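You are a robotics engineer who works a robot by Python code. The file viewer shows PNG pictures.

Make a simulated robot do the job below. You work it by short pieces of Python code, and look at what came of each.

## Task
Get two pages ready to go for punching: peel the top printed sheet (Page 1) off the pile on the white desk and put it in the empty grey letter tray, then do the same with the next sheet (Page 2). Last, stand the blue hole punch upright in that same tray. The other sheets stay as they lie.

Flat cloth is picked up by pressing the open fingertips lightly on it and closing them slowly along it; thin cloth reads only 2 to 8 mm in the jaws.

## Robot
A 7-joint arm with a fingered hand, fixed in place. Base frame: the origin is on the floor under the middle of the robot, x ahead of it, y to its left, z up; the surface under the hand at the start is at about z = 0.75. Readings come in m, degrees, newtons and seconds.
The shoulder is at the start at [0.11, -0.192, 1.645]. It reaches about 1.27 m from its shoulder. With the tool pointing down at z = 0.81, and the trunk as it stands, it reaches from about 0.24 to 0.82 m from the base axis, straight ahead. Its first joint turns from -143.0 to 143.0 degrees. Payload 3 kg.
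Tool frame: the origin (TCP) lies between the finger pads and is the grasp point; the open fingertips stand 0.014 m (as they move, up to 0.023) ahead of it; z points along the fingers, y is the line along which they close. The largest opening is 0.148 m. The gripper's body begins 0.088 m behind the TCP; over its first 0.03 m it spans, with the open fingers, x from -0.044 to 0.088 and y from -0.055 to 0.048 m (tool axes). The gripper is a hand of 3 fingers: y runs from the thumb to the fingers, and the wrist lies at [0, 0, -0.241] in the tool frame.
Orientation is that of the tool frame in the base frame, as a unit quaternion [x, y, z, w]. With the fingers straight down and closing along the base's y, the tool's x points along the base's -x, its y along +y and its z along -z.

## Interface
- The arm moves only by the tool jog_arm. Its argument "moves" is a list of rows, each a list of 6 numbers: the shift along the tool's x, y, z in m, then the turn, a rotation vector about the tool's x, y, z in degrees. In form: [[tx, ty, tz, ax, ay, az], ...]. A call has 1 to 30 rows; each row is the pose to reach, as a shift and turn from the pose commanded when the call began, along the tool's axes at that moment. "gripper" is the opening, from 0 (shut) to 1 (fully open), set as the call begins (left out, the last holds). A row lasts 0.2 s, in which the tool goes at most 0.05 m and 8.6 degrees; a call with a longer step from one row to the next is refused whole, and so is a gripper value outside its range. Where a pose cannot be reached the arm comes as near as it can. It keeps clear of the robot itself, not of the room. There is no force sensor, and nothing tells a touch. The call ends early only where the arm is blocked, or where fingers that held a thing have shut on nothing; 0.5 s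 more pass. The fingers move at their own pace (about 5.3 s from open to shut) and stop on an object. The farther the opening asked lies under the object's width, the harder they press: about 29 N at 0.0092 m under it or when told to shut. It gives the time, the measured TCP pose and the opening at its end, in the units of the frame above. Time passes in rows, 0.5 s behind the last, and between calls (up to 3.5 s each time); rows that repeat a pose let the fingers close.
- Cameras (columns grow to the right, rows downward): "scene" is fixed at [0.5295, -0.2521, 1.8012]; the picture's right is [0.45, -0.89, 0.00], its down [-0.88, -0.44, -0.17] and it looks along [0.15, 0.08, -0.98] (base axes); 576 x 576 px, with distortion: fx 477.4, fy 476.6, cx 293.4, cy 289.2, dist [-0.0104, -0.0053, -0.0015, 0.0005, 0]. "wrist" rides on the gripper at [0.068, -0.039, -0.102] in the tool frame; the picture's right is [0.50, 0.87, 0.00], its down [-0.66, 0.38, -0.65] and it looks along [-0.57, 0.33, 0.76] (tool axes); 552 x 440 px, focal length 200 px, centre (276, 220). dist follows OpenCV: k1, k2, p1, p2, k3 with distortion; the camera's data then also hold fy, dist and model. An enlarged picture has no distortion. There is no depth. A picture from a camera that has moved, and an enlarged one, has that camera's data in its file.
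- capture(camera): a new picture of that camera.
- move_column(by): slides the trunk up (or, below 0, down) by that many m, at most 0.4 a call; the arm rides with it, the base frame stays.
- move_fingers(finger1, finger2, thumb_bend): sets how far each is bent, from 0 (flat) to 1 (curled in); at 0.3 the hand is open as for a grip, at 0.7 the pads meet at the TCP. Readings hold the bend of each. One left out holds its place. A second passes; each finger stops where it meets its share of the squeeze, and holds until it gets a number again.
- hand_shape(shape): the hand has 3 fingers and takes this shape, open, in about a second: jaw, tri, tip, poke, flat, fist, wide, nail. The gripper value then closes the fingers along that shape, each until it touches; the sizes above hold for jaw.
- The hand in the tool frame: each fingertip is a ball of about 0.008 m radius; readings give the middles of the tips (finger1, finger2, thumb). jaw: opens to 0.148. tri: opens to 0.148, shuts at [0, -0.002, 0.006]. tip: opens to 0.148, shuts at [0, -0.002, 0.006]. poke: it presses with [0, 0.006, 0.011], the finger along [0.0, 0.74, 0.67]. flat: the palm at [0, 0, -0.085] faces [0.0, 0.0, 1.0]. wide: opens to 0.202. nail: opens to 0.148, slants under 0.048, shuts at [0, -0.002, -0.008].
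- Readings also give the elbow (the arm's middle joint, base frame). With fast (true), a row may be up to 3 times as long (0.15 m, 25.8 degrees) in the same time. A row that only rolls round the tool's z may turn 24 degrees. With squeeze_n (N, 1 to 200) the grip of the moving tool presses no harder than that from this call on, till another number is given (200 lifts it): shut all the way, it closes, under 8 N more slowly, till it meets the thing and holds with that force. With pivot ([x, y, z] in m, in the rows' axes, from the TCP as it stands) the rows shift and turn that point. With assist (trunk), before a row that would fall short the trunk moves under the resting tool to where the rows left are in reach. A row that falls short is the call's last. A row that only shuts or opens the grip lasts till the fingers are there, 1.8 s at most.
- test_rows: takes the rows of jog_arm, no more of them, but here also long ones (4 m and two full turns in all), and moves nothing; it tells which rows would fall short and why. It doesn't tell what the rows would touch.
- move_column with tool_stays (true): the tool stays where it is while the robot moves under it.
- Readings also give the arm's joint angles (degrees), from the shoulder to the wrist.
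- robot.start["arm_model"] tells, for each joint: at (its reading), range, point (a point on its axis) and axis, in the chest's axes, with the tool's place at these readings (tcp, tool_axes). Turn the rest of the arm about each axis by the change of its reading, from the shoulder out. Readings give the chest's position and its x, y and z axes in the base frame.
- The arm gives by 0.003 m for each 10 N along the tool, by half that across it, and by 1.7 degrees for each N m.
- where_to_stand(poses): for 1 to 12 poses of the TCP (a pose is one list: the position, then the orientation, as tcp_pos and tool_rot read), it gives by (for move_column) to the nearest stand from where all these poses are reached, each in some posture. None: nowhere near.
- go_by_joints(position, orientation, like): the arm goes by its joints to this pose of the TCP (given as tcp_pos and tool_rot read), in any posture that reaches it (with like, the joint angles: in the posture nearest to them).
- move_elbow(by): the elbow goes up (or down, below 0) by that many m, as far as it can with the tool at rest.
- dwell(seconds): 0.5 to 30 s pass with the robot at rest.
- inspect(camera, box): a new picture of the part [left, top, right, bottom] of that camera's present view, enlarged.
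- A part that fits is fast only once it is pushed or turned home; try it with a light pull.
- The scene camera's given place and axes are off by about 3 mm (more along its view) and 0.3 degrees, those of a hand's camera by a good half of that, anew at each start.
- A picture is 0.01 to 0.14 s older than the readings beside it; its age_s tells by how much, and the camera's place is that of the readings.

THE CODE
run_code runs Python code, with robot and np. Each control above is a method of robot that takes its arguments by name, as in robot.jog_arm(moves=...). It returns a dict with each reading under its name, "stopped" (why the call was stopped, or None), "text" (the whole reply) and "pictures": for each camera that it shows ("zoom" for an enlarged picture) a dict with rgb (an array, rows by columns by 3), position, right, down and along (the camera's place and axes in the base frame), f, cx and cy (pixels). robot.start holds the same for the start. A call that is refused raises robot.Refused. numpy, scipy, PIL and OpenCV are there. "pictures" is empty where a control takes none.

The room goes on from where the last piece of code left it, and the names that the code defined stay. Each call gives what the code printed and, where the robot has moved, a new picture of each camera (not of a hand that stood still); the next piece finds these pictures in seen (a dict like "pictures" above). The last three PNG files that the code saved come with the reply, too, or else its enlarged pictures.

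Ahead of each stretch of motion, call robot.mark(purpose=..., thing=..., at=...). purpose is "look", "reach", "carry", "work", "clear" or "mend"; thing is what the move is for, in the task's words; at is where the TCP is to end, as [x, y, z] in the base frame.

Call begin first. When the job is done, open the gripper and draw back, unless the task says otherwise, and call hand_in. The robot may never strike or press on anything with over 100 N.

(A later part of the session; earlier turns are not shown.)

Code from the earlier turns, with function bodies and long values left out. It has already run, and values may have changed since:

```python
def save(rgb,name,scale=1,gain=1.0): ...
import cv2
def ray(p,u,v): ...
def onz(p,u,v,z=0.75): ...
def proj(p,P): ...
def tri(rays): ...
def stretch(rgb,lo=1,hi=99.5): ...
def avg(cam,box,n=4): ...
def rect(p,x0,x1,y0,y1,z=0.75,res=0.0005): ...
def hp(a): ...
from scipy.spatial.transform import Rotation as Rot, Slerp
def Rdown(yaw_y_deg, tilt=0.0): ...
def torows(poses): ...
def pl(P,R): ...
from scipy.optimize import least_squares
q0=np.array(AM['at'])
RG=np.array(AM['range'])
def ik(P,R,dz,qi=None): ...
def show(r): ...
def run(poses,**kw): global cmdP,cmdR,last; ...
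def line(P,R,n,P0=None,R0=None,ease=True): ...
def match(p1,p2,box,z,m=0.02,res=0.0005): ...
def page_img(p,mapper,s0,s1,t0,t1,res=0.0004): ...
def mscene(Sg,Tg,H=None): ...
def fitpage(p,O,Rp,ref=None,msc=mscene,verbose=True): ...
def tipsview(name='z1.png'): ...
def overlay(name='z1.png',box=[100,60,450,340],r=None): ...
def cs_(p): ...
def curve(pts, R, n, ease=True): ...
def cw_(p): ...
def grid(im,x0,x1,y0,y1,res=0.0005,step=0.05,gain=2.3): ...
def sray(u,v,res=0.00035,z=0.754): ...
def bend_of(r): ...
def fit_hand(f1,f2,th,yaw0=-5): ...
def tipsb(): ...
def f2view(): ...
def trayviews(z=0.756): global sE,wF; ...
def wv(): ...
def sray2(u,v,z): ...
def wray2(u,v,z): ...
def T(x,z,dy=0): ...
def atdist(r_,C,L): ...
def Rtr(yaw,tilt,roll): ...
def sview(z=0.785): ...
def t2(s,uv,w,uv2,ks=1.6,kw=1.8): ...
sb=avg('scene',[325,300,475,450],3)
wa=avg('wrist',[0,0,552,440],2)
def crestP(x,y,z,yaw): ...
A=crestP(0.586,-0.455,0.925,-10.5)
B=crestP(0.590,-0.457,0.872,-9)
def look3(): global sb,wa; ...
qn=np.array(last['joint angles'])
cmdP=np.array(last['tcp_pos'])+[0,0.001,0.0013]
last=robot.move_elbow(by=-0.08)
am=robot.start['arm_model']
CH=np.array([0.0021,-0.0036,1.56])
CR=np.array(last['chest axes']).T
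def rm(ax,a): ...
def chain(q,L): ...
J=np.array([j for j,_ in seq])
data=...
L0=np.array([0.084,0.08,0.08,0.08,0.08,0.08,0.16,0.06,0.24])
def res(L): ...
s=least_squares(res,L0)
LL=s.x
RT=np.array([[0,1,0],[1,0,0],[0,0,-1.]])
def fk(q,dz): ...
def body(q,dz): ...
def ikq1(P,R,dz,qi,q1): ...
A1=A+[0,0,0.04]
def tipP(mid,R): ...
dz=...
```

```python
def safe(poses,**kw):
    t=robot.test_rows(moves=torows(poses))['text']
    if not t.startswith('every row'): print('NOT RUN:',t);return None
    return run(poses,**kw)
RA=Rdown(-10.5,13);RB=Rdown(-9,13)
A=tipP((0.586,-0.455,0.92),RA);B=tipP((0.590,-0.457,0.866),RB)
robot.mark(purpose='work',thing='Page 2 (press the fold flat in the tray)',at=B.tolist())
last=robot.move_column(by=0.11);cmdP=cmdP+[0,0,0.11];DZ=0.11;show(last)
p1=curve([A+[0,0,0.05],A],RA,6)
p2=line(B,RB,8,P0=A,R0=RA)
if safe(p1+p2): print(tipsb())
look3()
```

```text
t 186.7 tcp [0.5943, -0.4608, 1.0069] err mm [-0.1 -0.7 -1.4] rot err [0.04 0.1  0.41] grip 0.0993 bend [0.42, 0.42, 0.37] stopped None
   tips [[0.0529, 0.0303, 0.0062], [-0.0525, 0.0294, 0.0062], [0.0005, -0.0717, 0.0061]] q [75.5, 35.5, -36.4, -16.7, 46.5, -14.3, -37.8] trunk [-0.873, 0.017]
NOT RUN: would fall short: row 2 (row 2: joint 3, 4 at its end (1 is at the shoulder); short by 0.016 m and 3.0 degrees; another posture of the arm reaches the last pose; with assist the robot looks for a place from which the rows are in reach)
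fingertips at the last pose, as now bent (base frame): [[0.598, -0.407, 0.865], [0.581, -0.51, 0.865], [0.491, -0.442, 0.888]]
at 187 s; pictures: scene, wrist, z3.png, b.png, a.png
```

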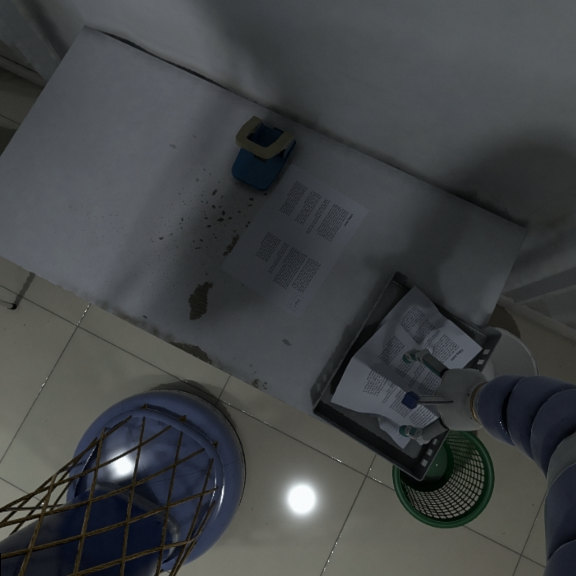

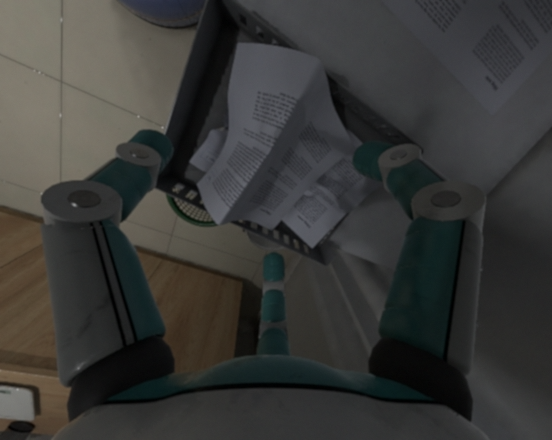

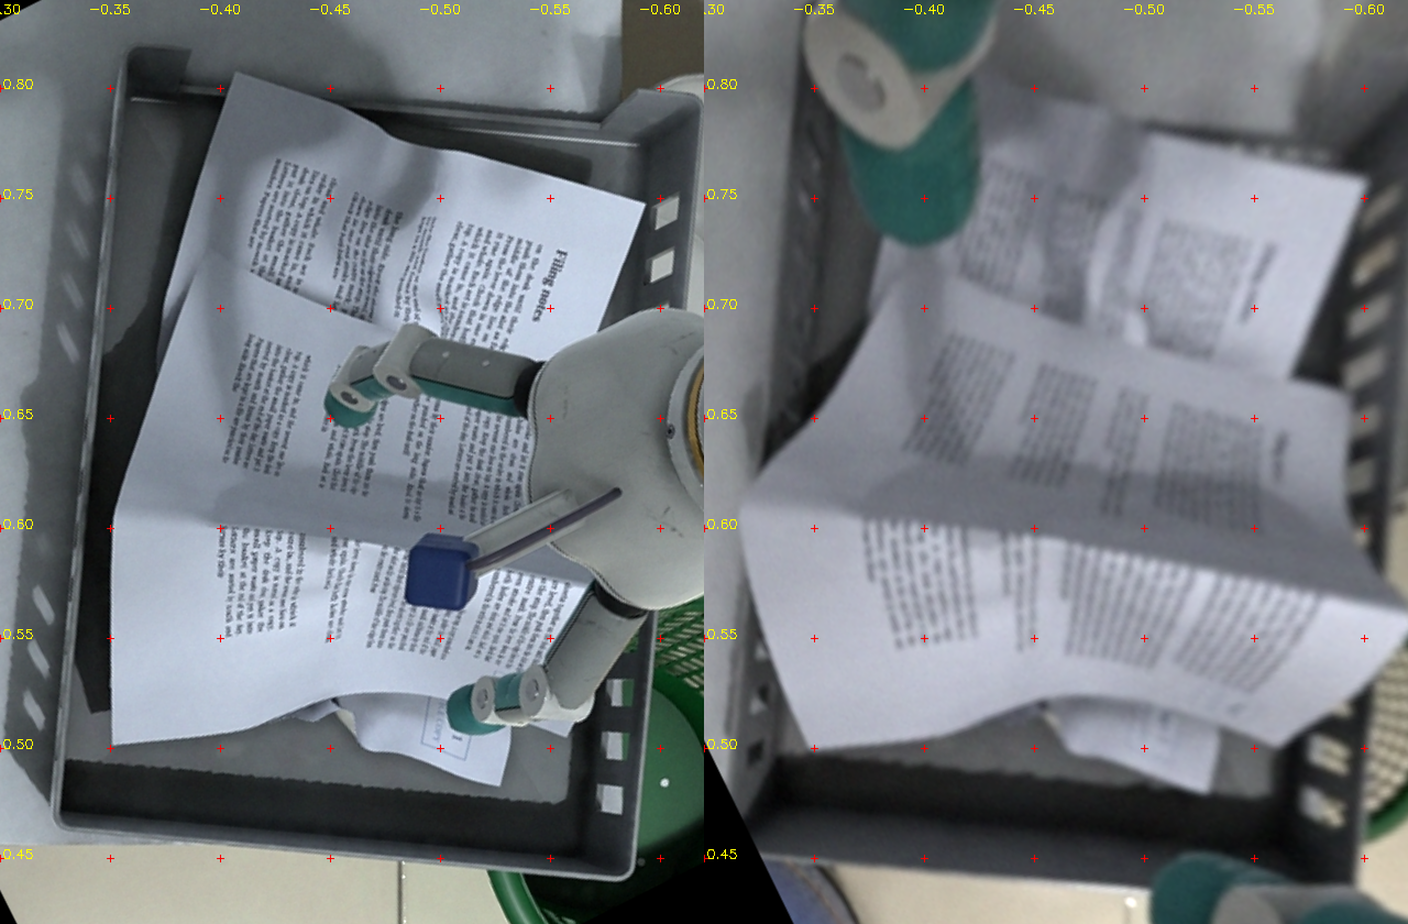

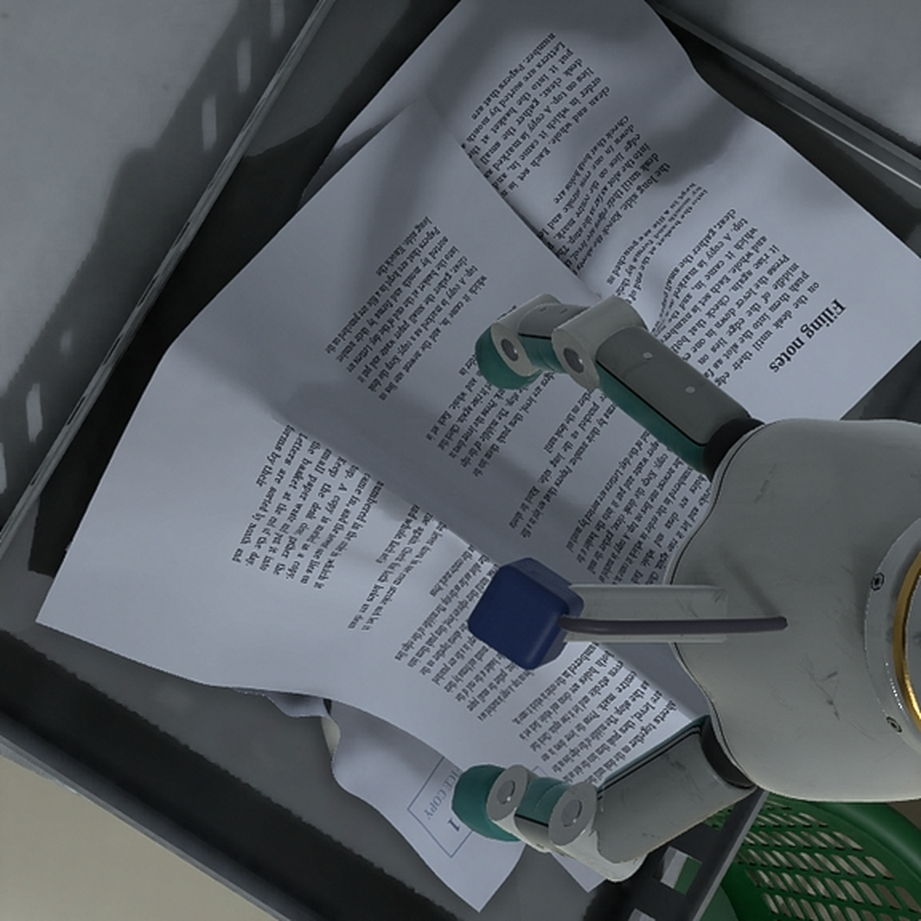

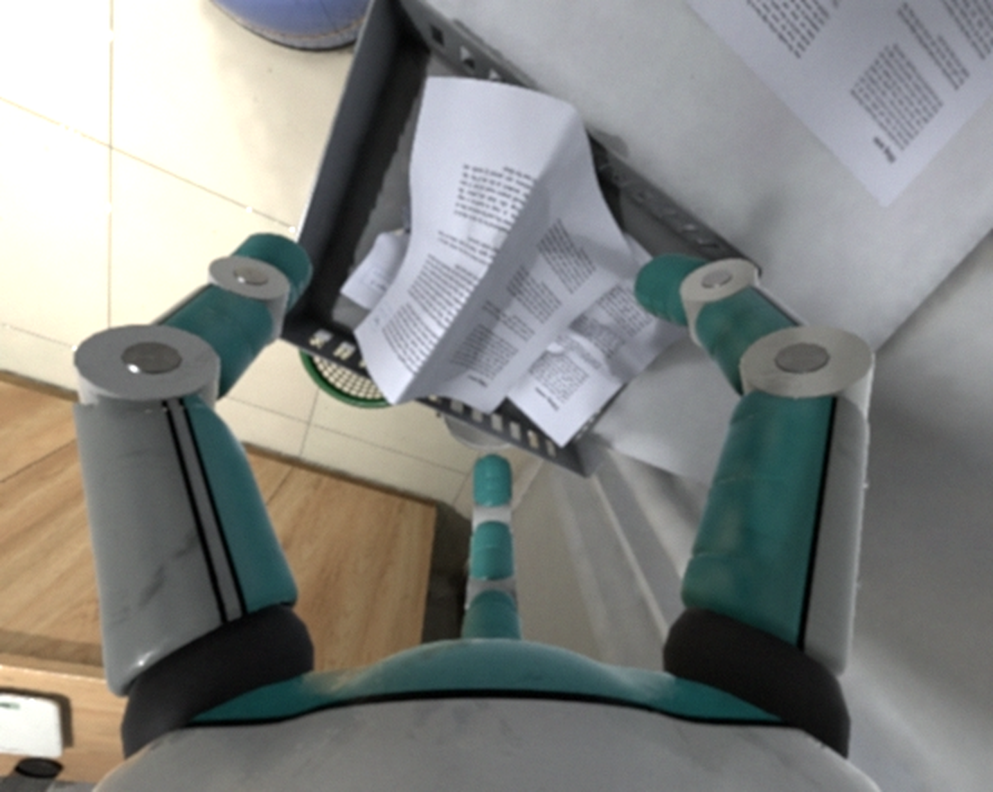

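```python
RB=Rdown(-8,13);B=tipP((0.590,-0.456,0.866),RB)
p1=curve([cmdP+[-0.005,0,-0.04],A+[0.004,0,0.02],A],RA,6)
p2=line(B,RB,8,P0=A,R0=RA)
if safe(p1+p2): print(tipsb());look3()
```

```text
t 190.0 tcp [0.5622, -0.452, 0.8769] err mm [-0.2  0.1 -1.7] rot err [ 0.1  -0.15  0.26] grip 0.0993 bend [0.42, 0.42, 0.37] stopped None
   tips [[0.0529, 0.0303, 0.0062], [-0.0525, 0.0294, 0.0062], [0.0005, -0.0717, 0.0061]] q [73.0, 25.8, -29.4, -12.2, -16.2, -16.3, 6.9] trunk [-0.873, 0.017]
[[ 0.5976 -0.4037  0.8638]
 [ 0.5816 -0.5079  0.8644]
 [ 0.4918 -0.4413  0.8872]]
at 190 s; pictures: scene, wrist, z3.png, b.png, a.png
```

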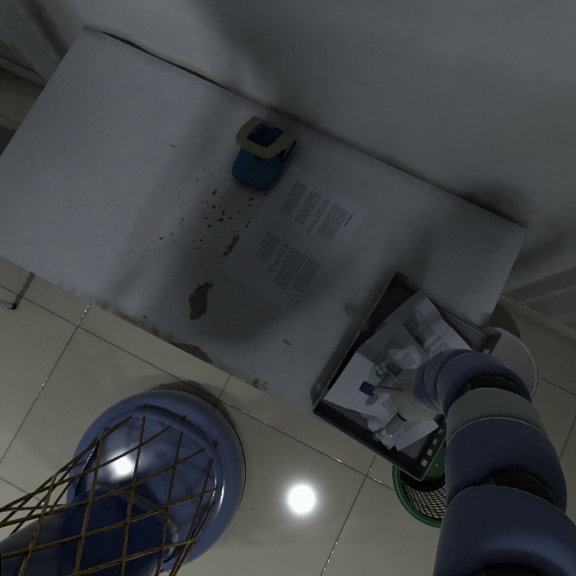

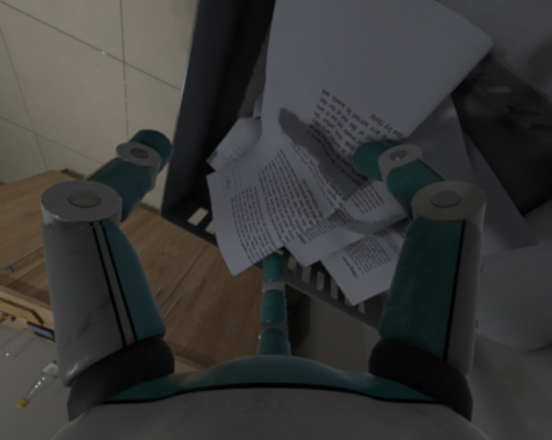

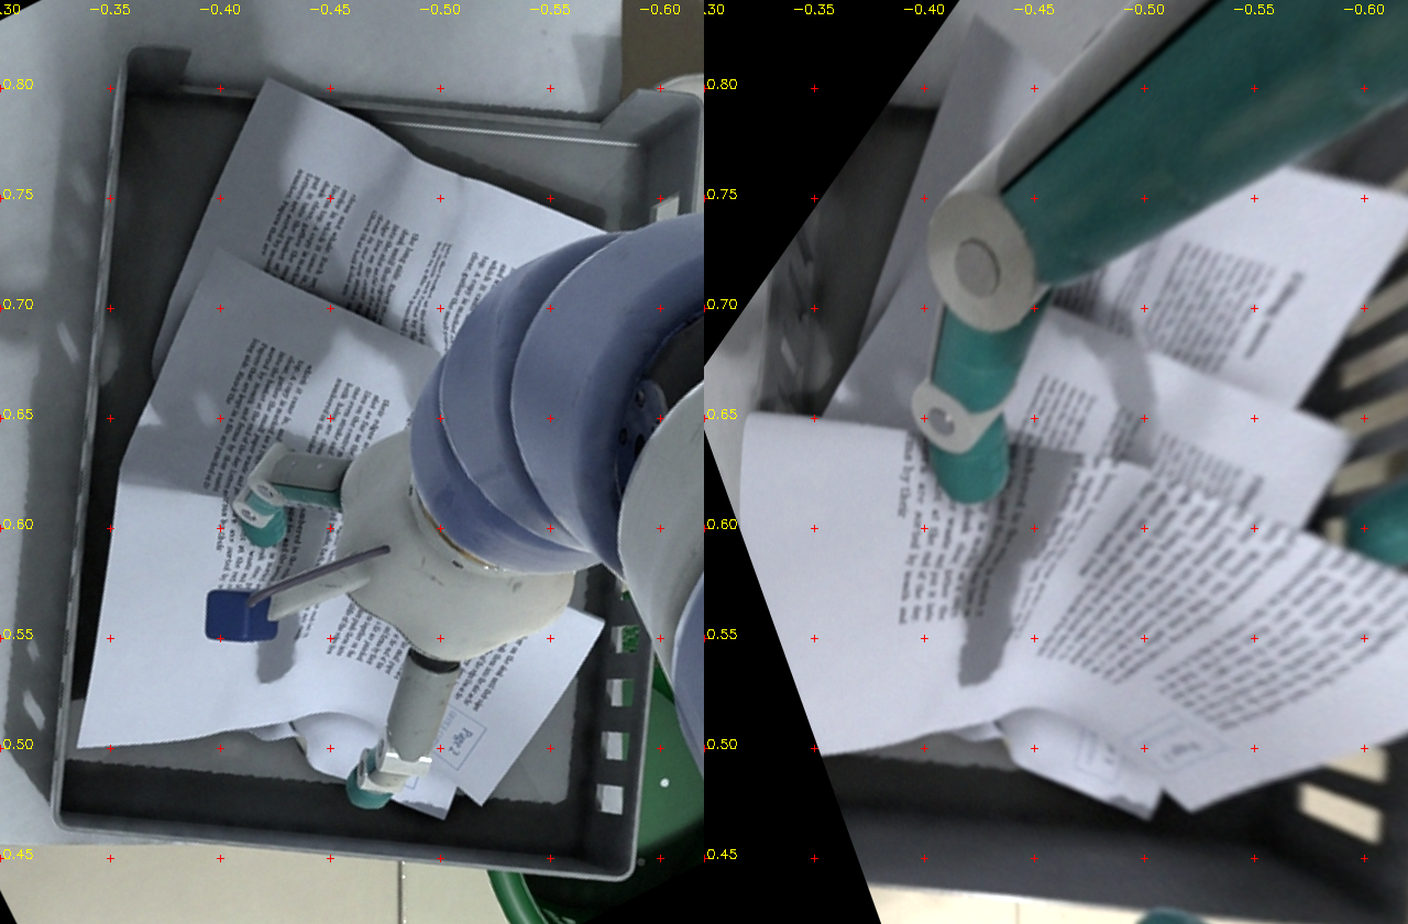

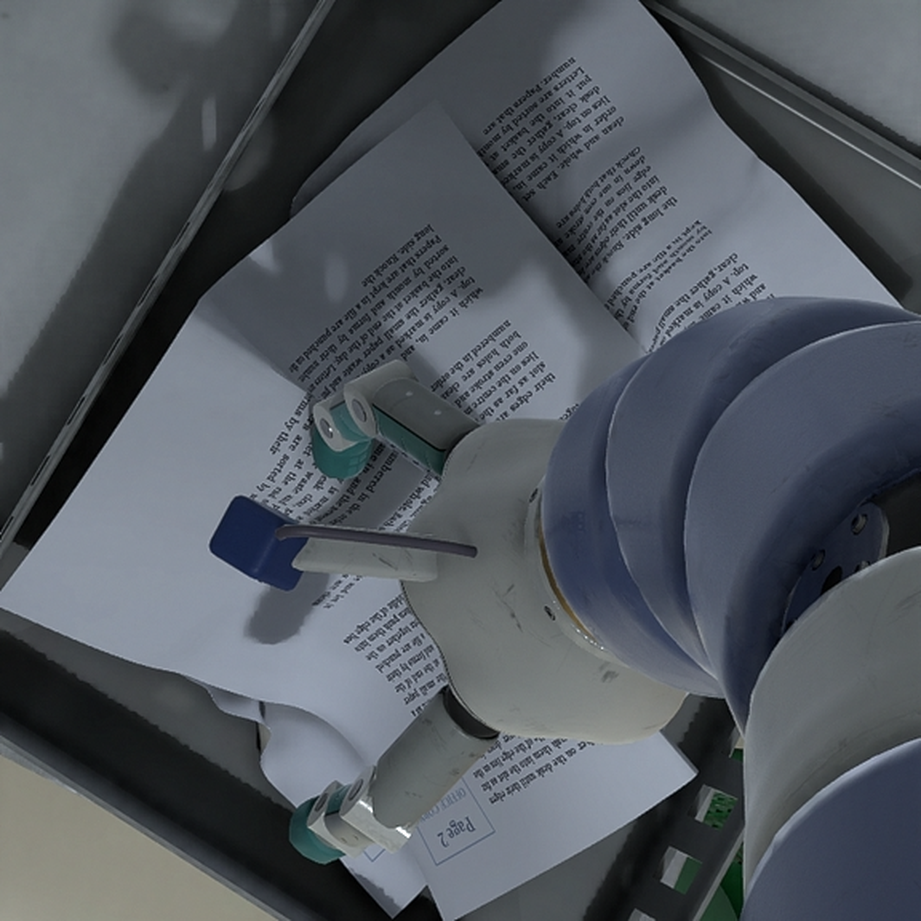

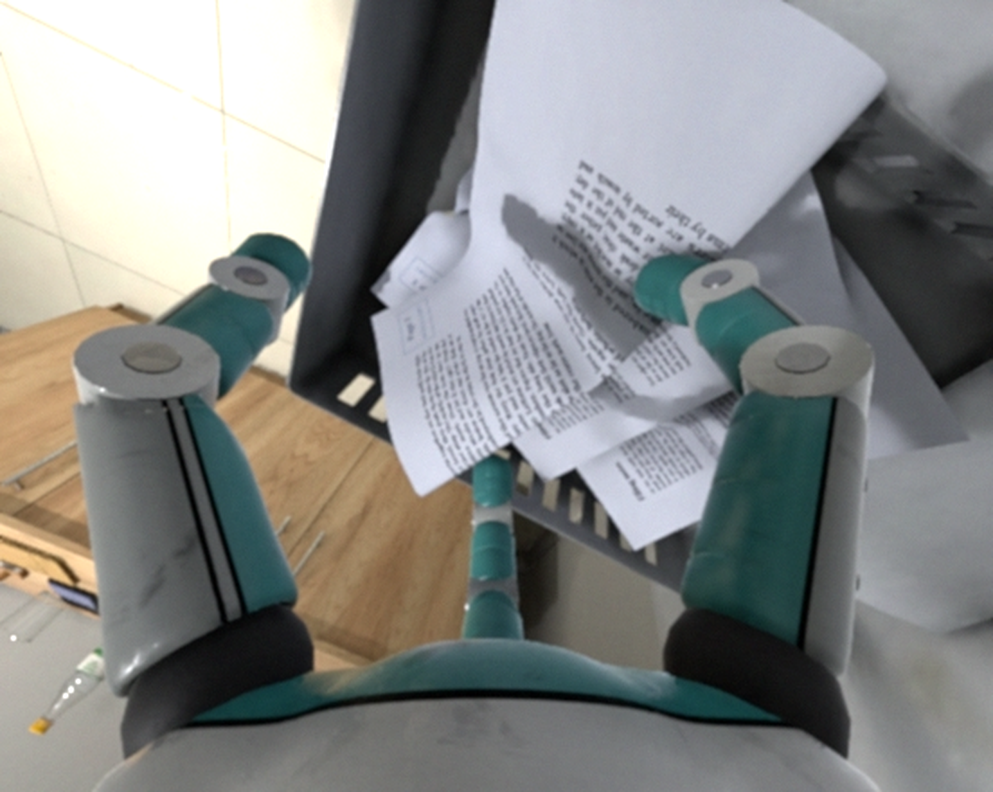

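```python
F1=np.array([0.0529,0.0303,0.0062]);F2=np.array([-0.0525,0.0294,0.0062])
R1=Rtr(-12,13,18);R2=Rtr(-24,13,18)
Pa=np.array([0.585,-0.508,0.872])-R1.apply(F2);Pb=np.array([0.592,-0.508,0.872])-R2.apply(F2)
print(Pa+R1.apply(F1),Pb+R2.apply(F1))
robot.mark(purpose='mend',thing='Page 2 (press the fold flat in the tray)',at=Pb.tolist())
if safe(line(Pa,R1,3,ease=False)+line(Pb,R2,3,P0=Pa,R0=R1,ease=False)): print(tipsb());look3()
```

```text
[ 0.6139 -0.4117  0.9035] [ 0.6403 -0.4198  0.9035]
t 192.0 tcp [0.5903, -0.4564, 0.8997] err mm [ 0.4 -1.9 -0.5] rot err [-0.24 -0.17  0.22] grip 0.0993 bend [0.42, 0.42, 0.37] stopped None
   tips [[0.0529, 0.0303, 0.0062], [-0.0525, 0.0294, 0.0062], [0.0005, -0.0717, 0.0061]] q [84.9, 22.8, -28.1, -7.6, -1.3, -20.4, -1.3] trunk [-0.873, 0.017]
[[ 0.6408 -0.4219  0.903 ]
 [ 0.5922 -0.51    0.8718]
 [ 0.5264 -0.425   0.9101]]
at 192 s; pictures: scene, wrist, z3.png, b.png, a.png
```

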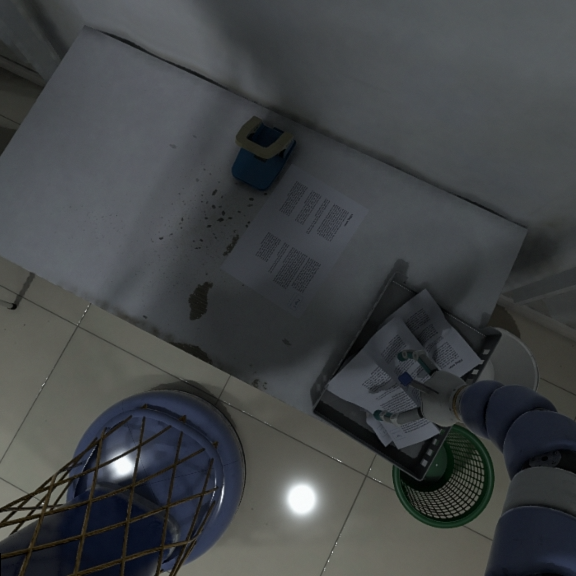

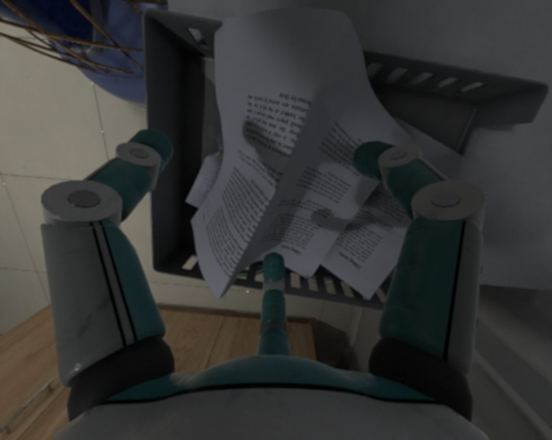

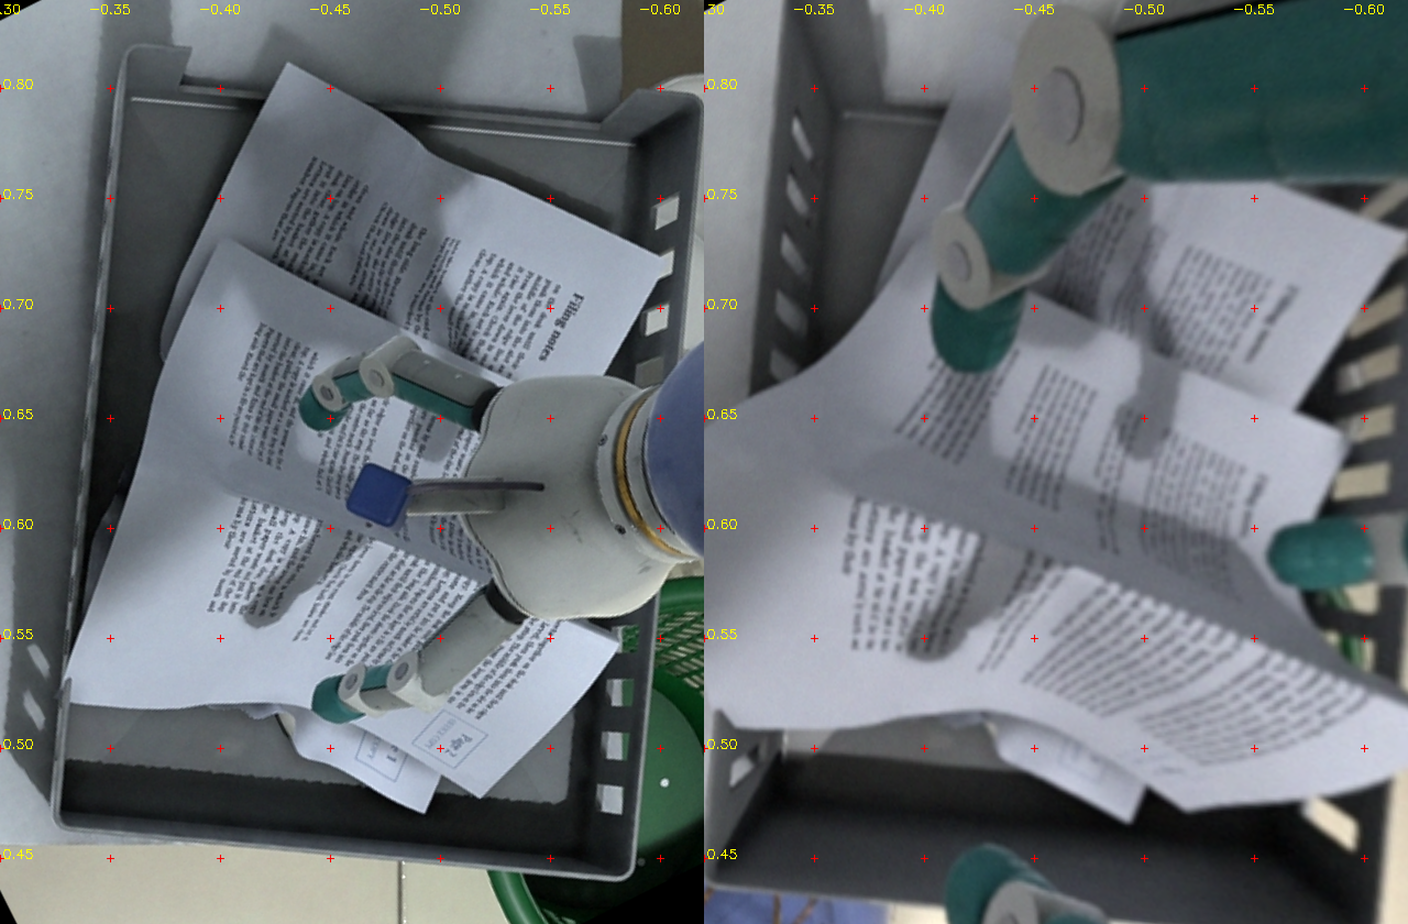

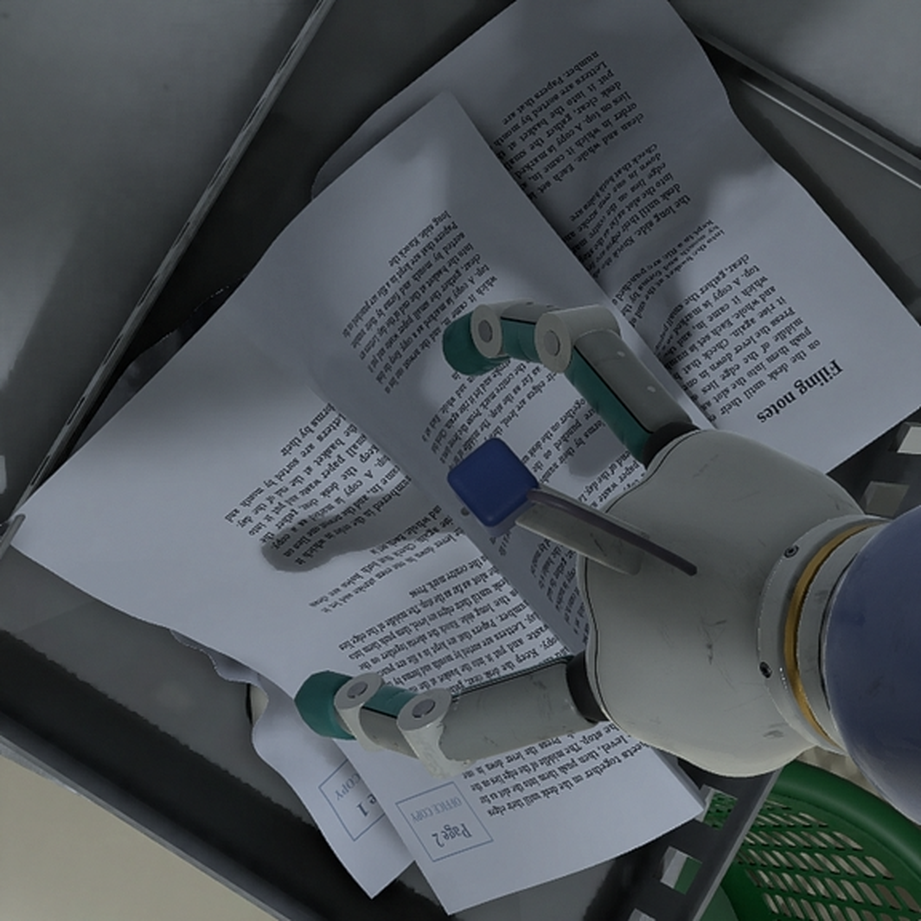

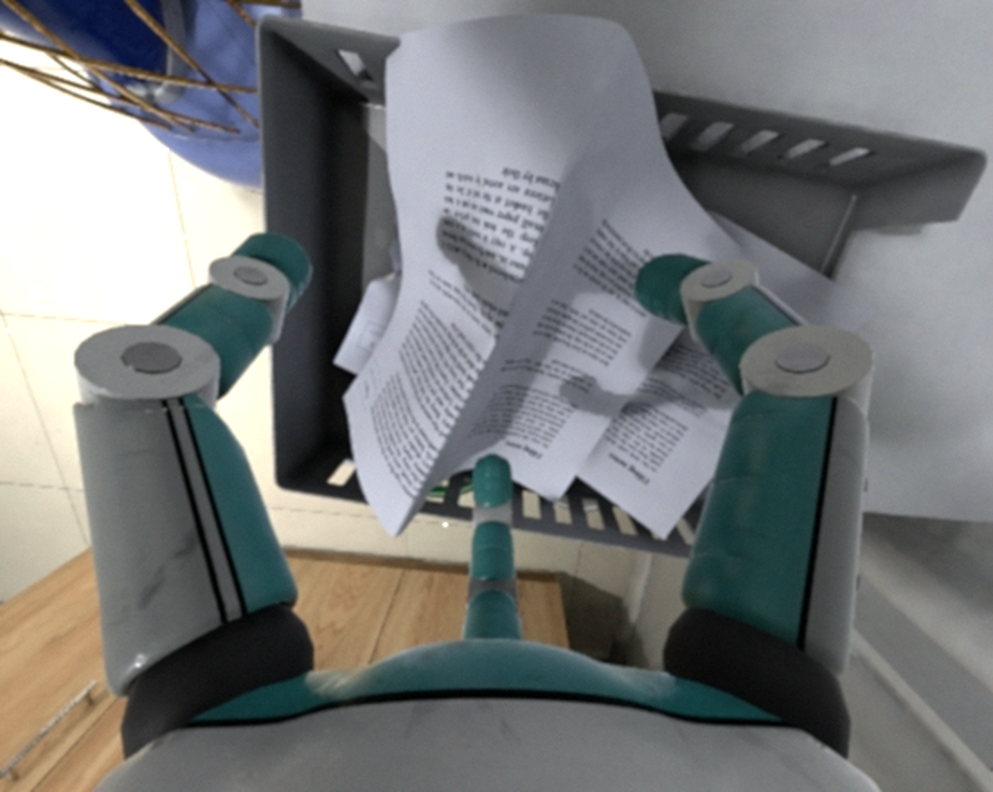

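```python
print('forms',t2(sb,(327,402),wa,(562,187)))
print('numbered',t2(sb,(412,482),wa,(527,280)))
print('R end',t2(sb,(703,815),wa,(394,539)))
print('NR',t2(sb,(448,916),wa,(343,397)))
print('P1 NR',t2(sb,(372,898),wa,(333,360)))
print('NL edge',t2(sb,(12,510),wa,(400,37)))
print('NL edge',t2(sb,(8,545),wa,(386,62)))
print('month and',t2(sb,(228,522),wa,(446,175)))
p=avg('scene',[310,365,370,425],6);a=p['rgb']*1.8
p=avg('wrist',[180,0,270,90],6);b=p['rgb']*2.8
print(a.shape,b.shape)
save(np.hstack([a,cv2.resize(b,(a.shape[0],a.shape[0]))]),'a.png',1.2)
```

```text
forms (array([ 0.605, -0.393,  0.879]), array([0.0007, 0.0007]))
numbered (array([ 0.595, -0.424,  0.89 ]), array([0.0018, 0.0018]))
R end (array([ 0.544, -0.548,  0.879]), array([0.0009, 0.0009]))
NR (array([ 0.477, -0.515,  0.781]), array([0.0001, 0.0001]))
P1 NR (array([ 0.471, -0.49 ,  0.779]), array([0.0009, 0.0009]))
NL edge (array([ 0.531, -0.325,  0.813]), array([0.0003, 0.0003]))
NL edge (array([ 0.52 , -0.329,  0.802]), array([0.0001, 0.0001]))
month and (array([ 0.559, -0.385,  0.846]), array([0.0005, 0.0005]))
(576, 576, 3) (440, 552, 3)
at 192 s; pictures: a.png
```

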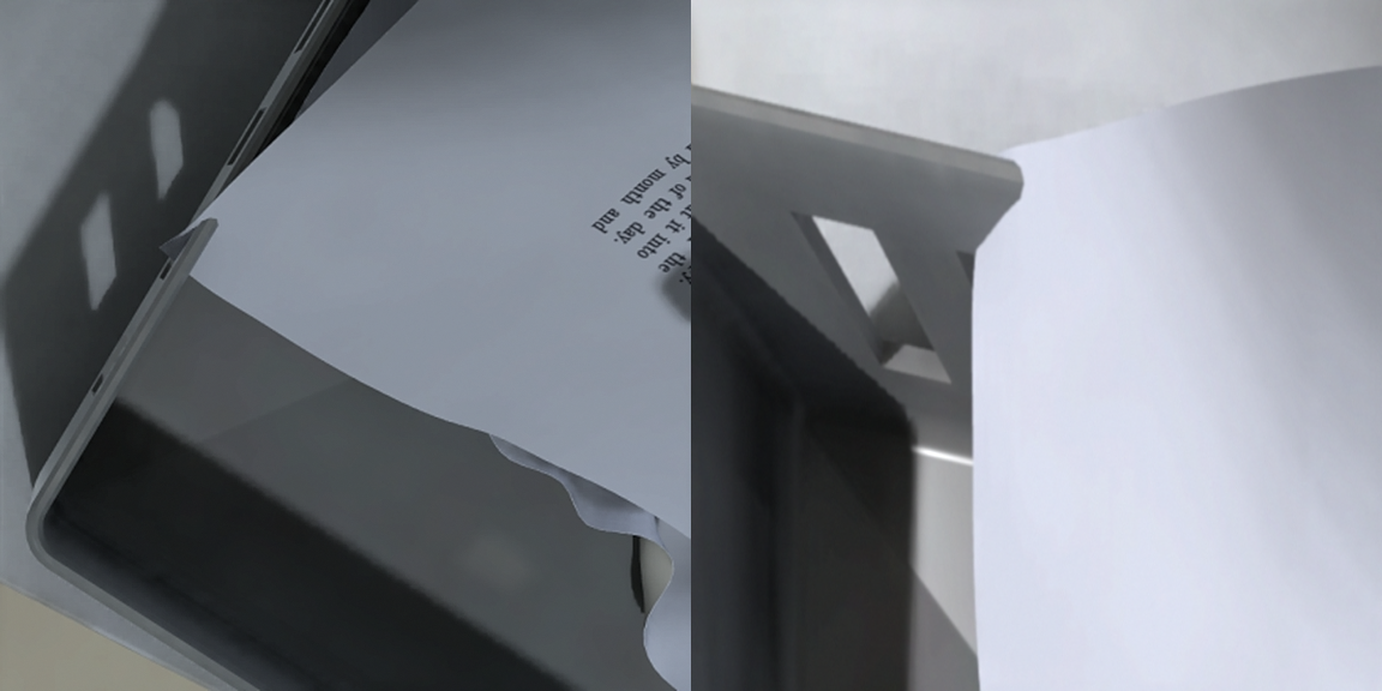

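```python
PN=np.array([0,0.004,0.006])
Rg=Rtr(-20,13,6);Pg=np.array([0.593,-0.409,0.858])-Rg.apply(PN)
print(Pg+Rg.apply(last['fingertips']))
robot.mark(purpose='mend',thing='Page 2 (corner hooked on the tray wall)',at=Pg.tolist())
if safe(curve([cmdP+[0.01,0.03,-0.005],Pg],Rg,5)):
    last=robot.move_fingers(finger1=0.625,finger2=0.625,thumb_bend=0.715);show(last)
    last=robot.dwell(seconds=1.0);show(last);print(tipsb());look3()
```

```text
[[ 0.6362 -0.3687  0.8573]
 [ 0.5972 -0.4661  0.8467]
 [ 0.5239 -0.3833  0.875 ]]
t 193.6 tcp [0.5904, -0.4112, 0.8637] err mm [ 0.  -2.5 -1. ] rot err [-0.09  0.05  0.48] grip 0.0993 bend [0.42, 0.42, 0.37] stopped None
   tips [[0.0529, 0.0303, 0.0062], [-0.0525, 0.0294, 0.0062], [0.0005, -0.0717, 0.0061]] q [72.5, 23.6, -27.1, -10.0, -11.7, -17.3, 11.4] trunk [-0.873, 0.017]
t 195.1 tcp [0.5906, -0.411, 0.8637] err mm [ 0.2 -2.3 -1. ] rot err [-0.15 -0.27  0.52] grip 0.0309 bend [0.59, 0.58, 0.64] stopped None
   tips [[0.0239, 0.0143, 0.0071], [-0.0259, 0.0156, 0.0072], [-0.0002, -0.0241, 0.0086]] q [72.4, 23.6, -27.1, -10.0, -11.8, -17.3, 11.5] trunk [-0.873, 0.017]
t 196.7 tcp [0.5905, -0.4109, 0.8637] err mm [ 0.1 -2.2 -1. ] rot err [-0.15 -0.27  0.52] grip 0.0118 bend [0.62, 0.62, 0.71] stopped None
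   tips [[0.02, 0.0123, 0.0057], [-0.0199, 0.0122, 0.0059], [-0.0004, -0.0072, 0.0048]] q [72.4, 23.6, -27.1, -10.0, -11.8, -17.3, 11.5] trunk [-0.873, 0.017]
[[ 0.6081 -0.3957  0.8573]
 [ 0.5933 -0.4325  0.8534]
 [ 0.5829 -0.408   0.8606]]
at 197 s; pictures: scene, wrist, z3.png, b.png, a.png
```

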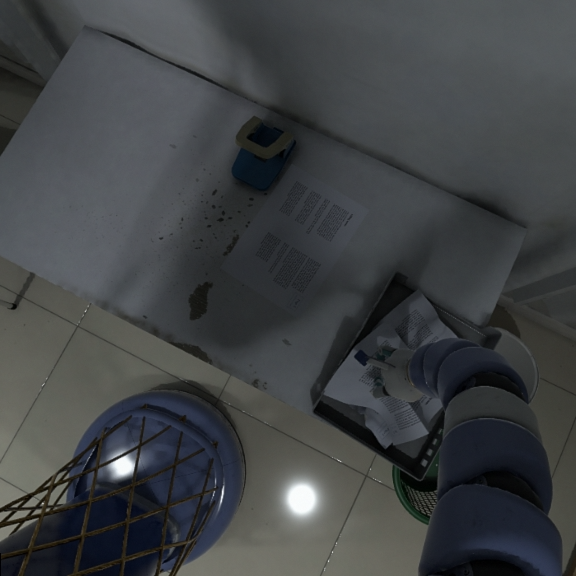

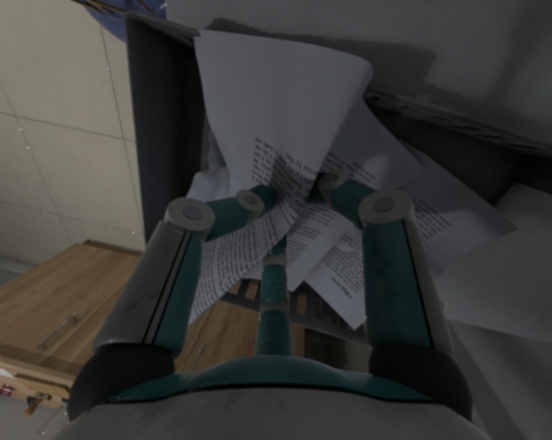

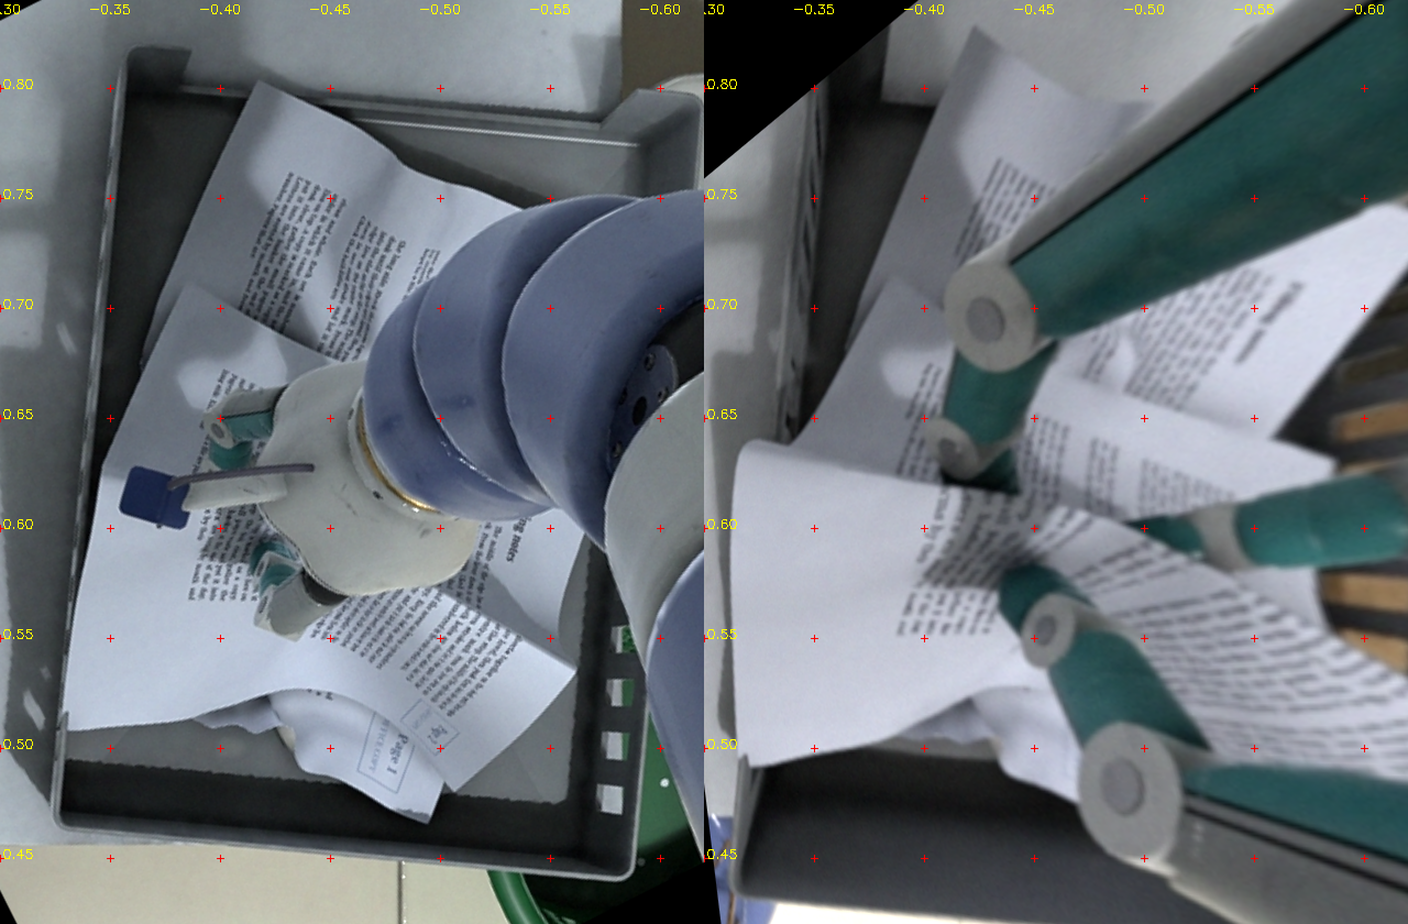

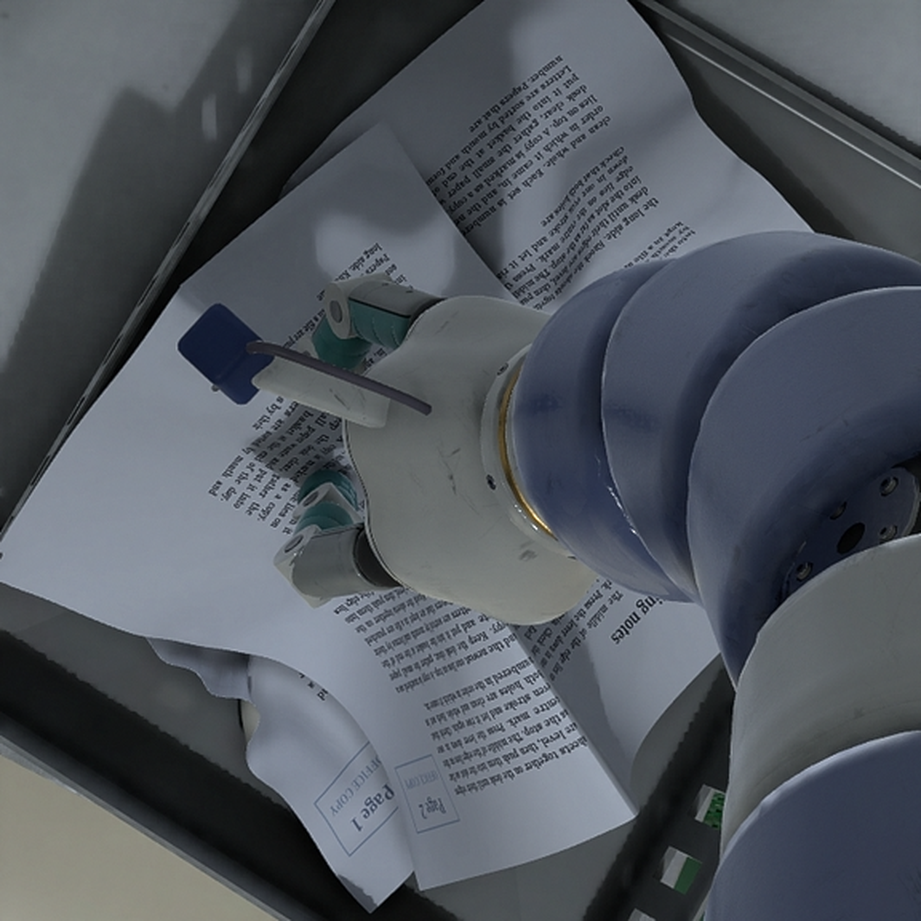

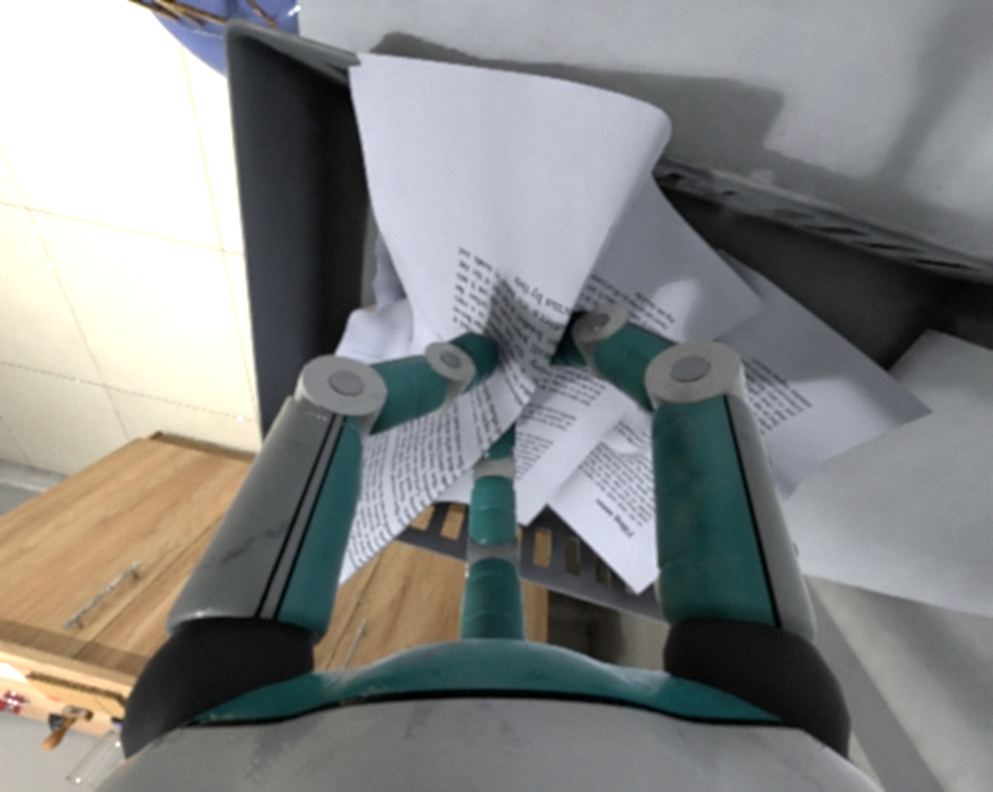

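```python
R1=Rtr(-20,15,10);P1=np.array([0.596,-0.411,0.878])-R1.apply(PN)
R2=Rtr(1,10,12);P2=np.array([0.592,-0.420,0.870])-R2.apply(PN)
robot.mark(purpose='mend',thing='Page 2 (corner hooked on the tray wall)',at=P2.tolist())
if safe(line(P1,R1,3)+line(P2,R2,9,P0=P1,R0=R1)): print(tipsb());look3()
```

```text
t 199.6 tcp [0.5897, -0.422, 0.8751] err mm [ 0.6 -0.7 -1.4] rot err [-0.12 -0.05  0.51] grip 0.0118 bend [0.62, 0.62, 0.71] stopped None
   tips [[0.02, 0.0123, 0.0057], [-0.0199, 0.0122, 0.0059], [-0.0004, -0.0072, 0.0048]] q [76.3, 23.2, -28.1, -9.1, -11.1, -18.8, -11.8] trunk [-0.873, 0.017]
[[ 0.6014 -0.4012  0.8715]
 [ 0.6002 -0.4402  0.8633]
 [ 0.5818 -0.4215  0.8716]]
at 200 s; pictures: scene, wrist, z3.png, b.png, a.png
```

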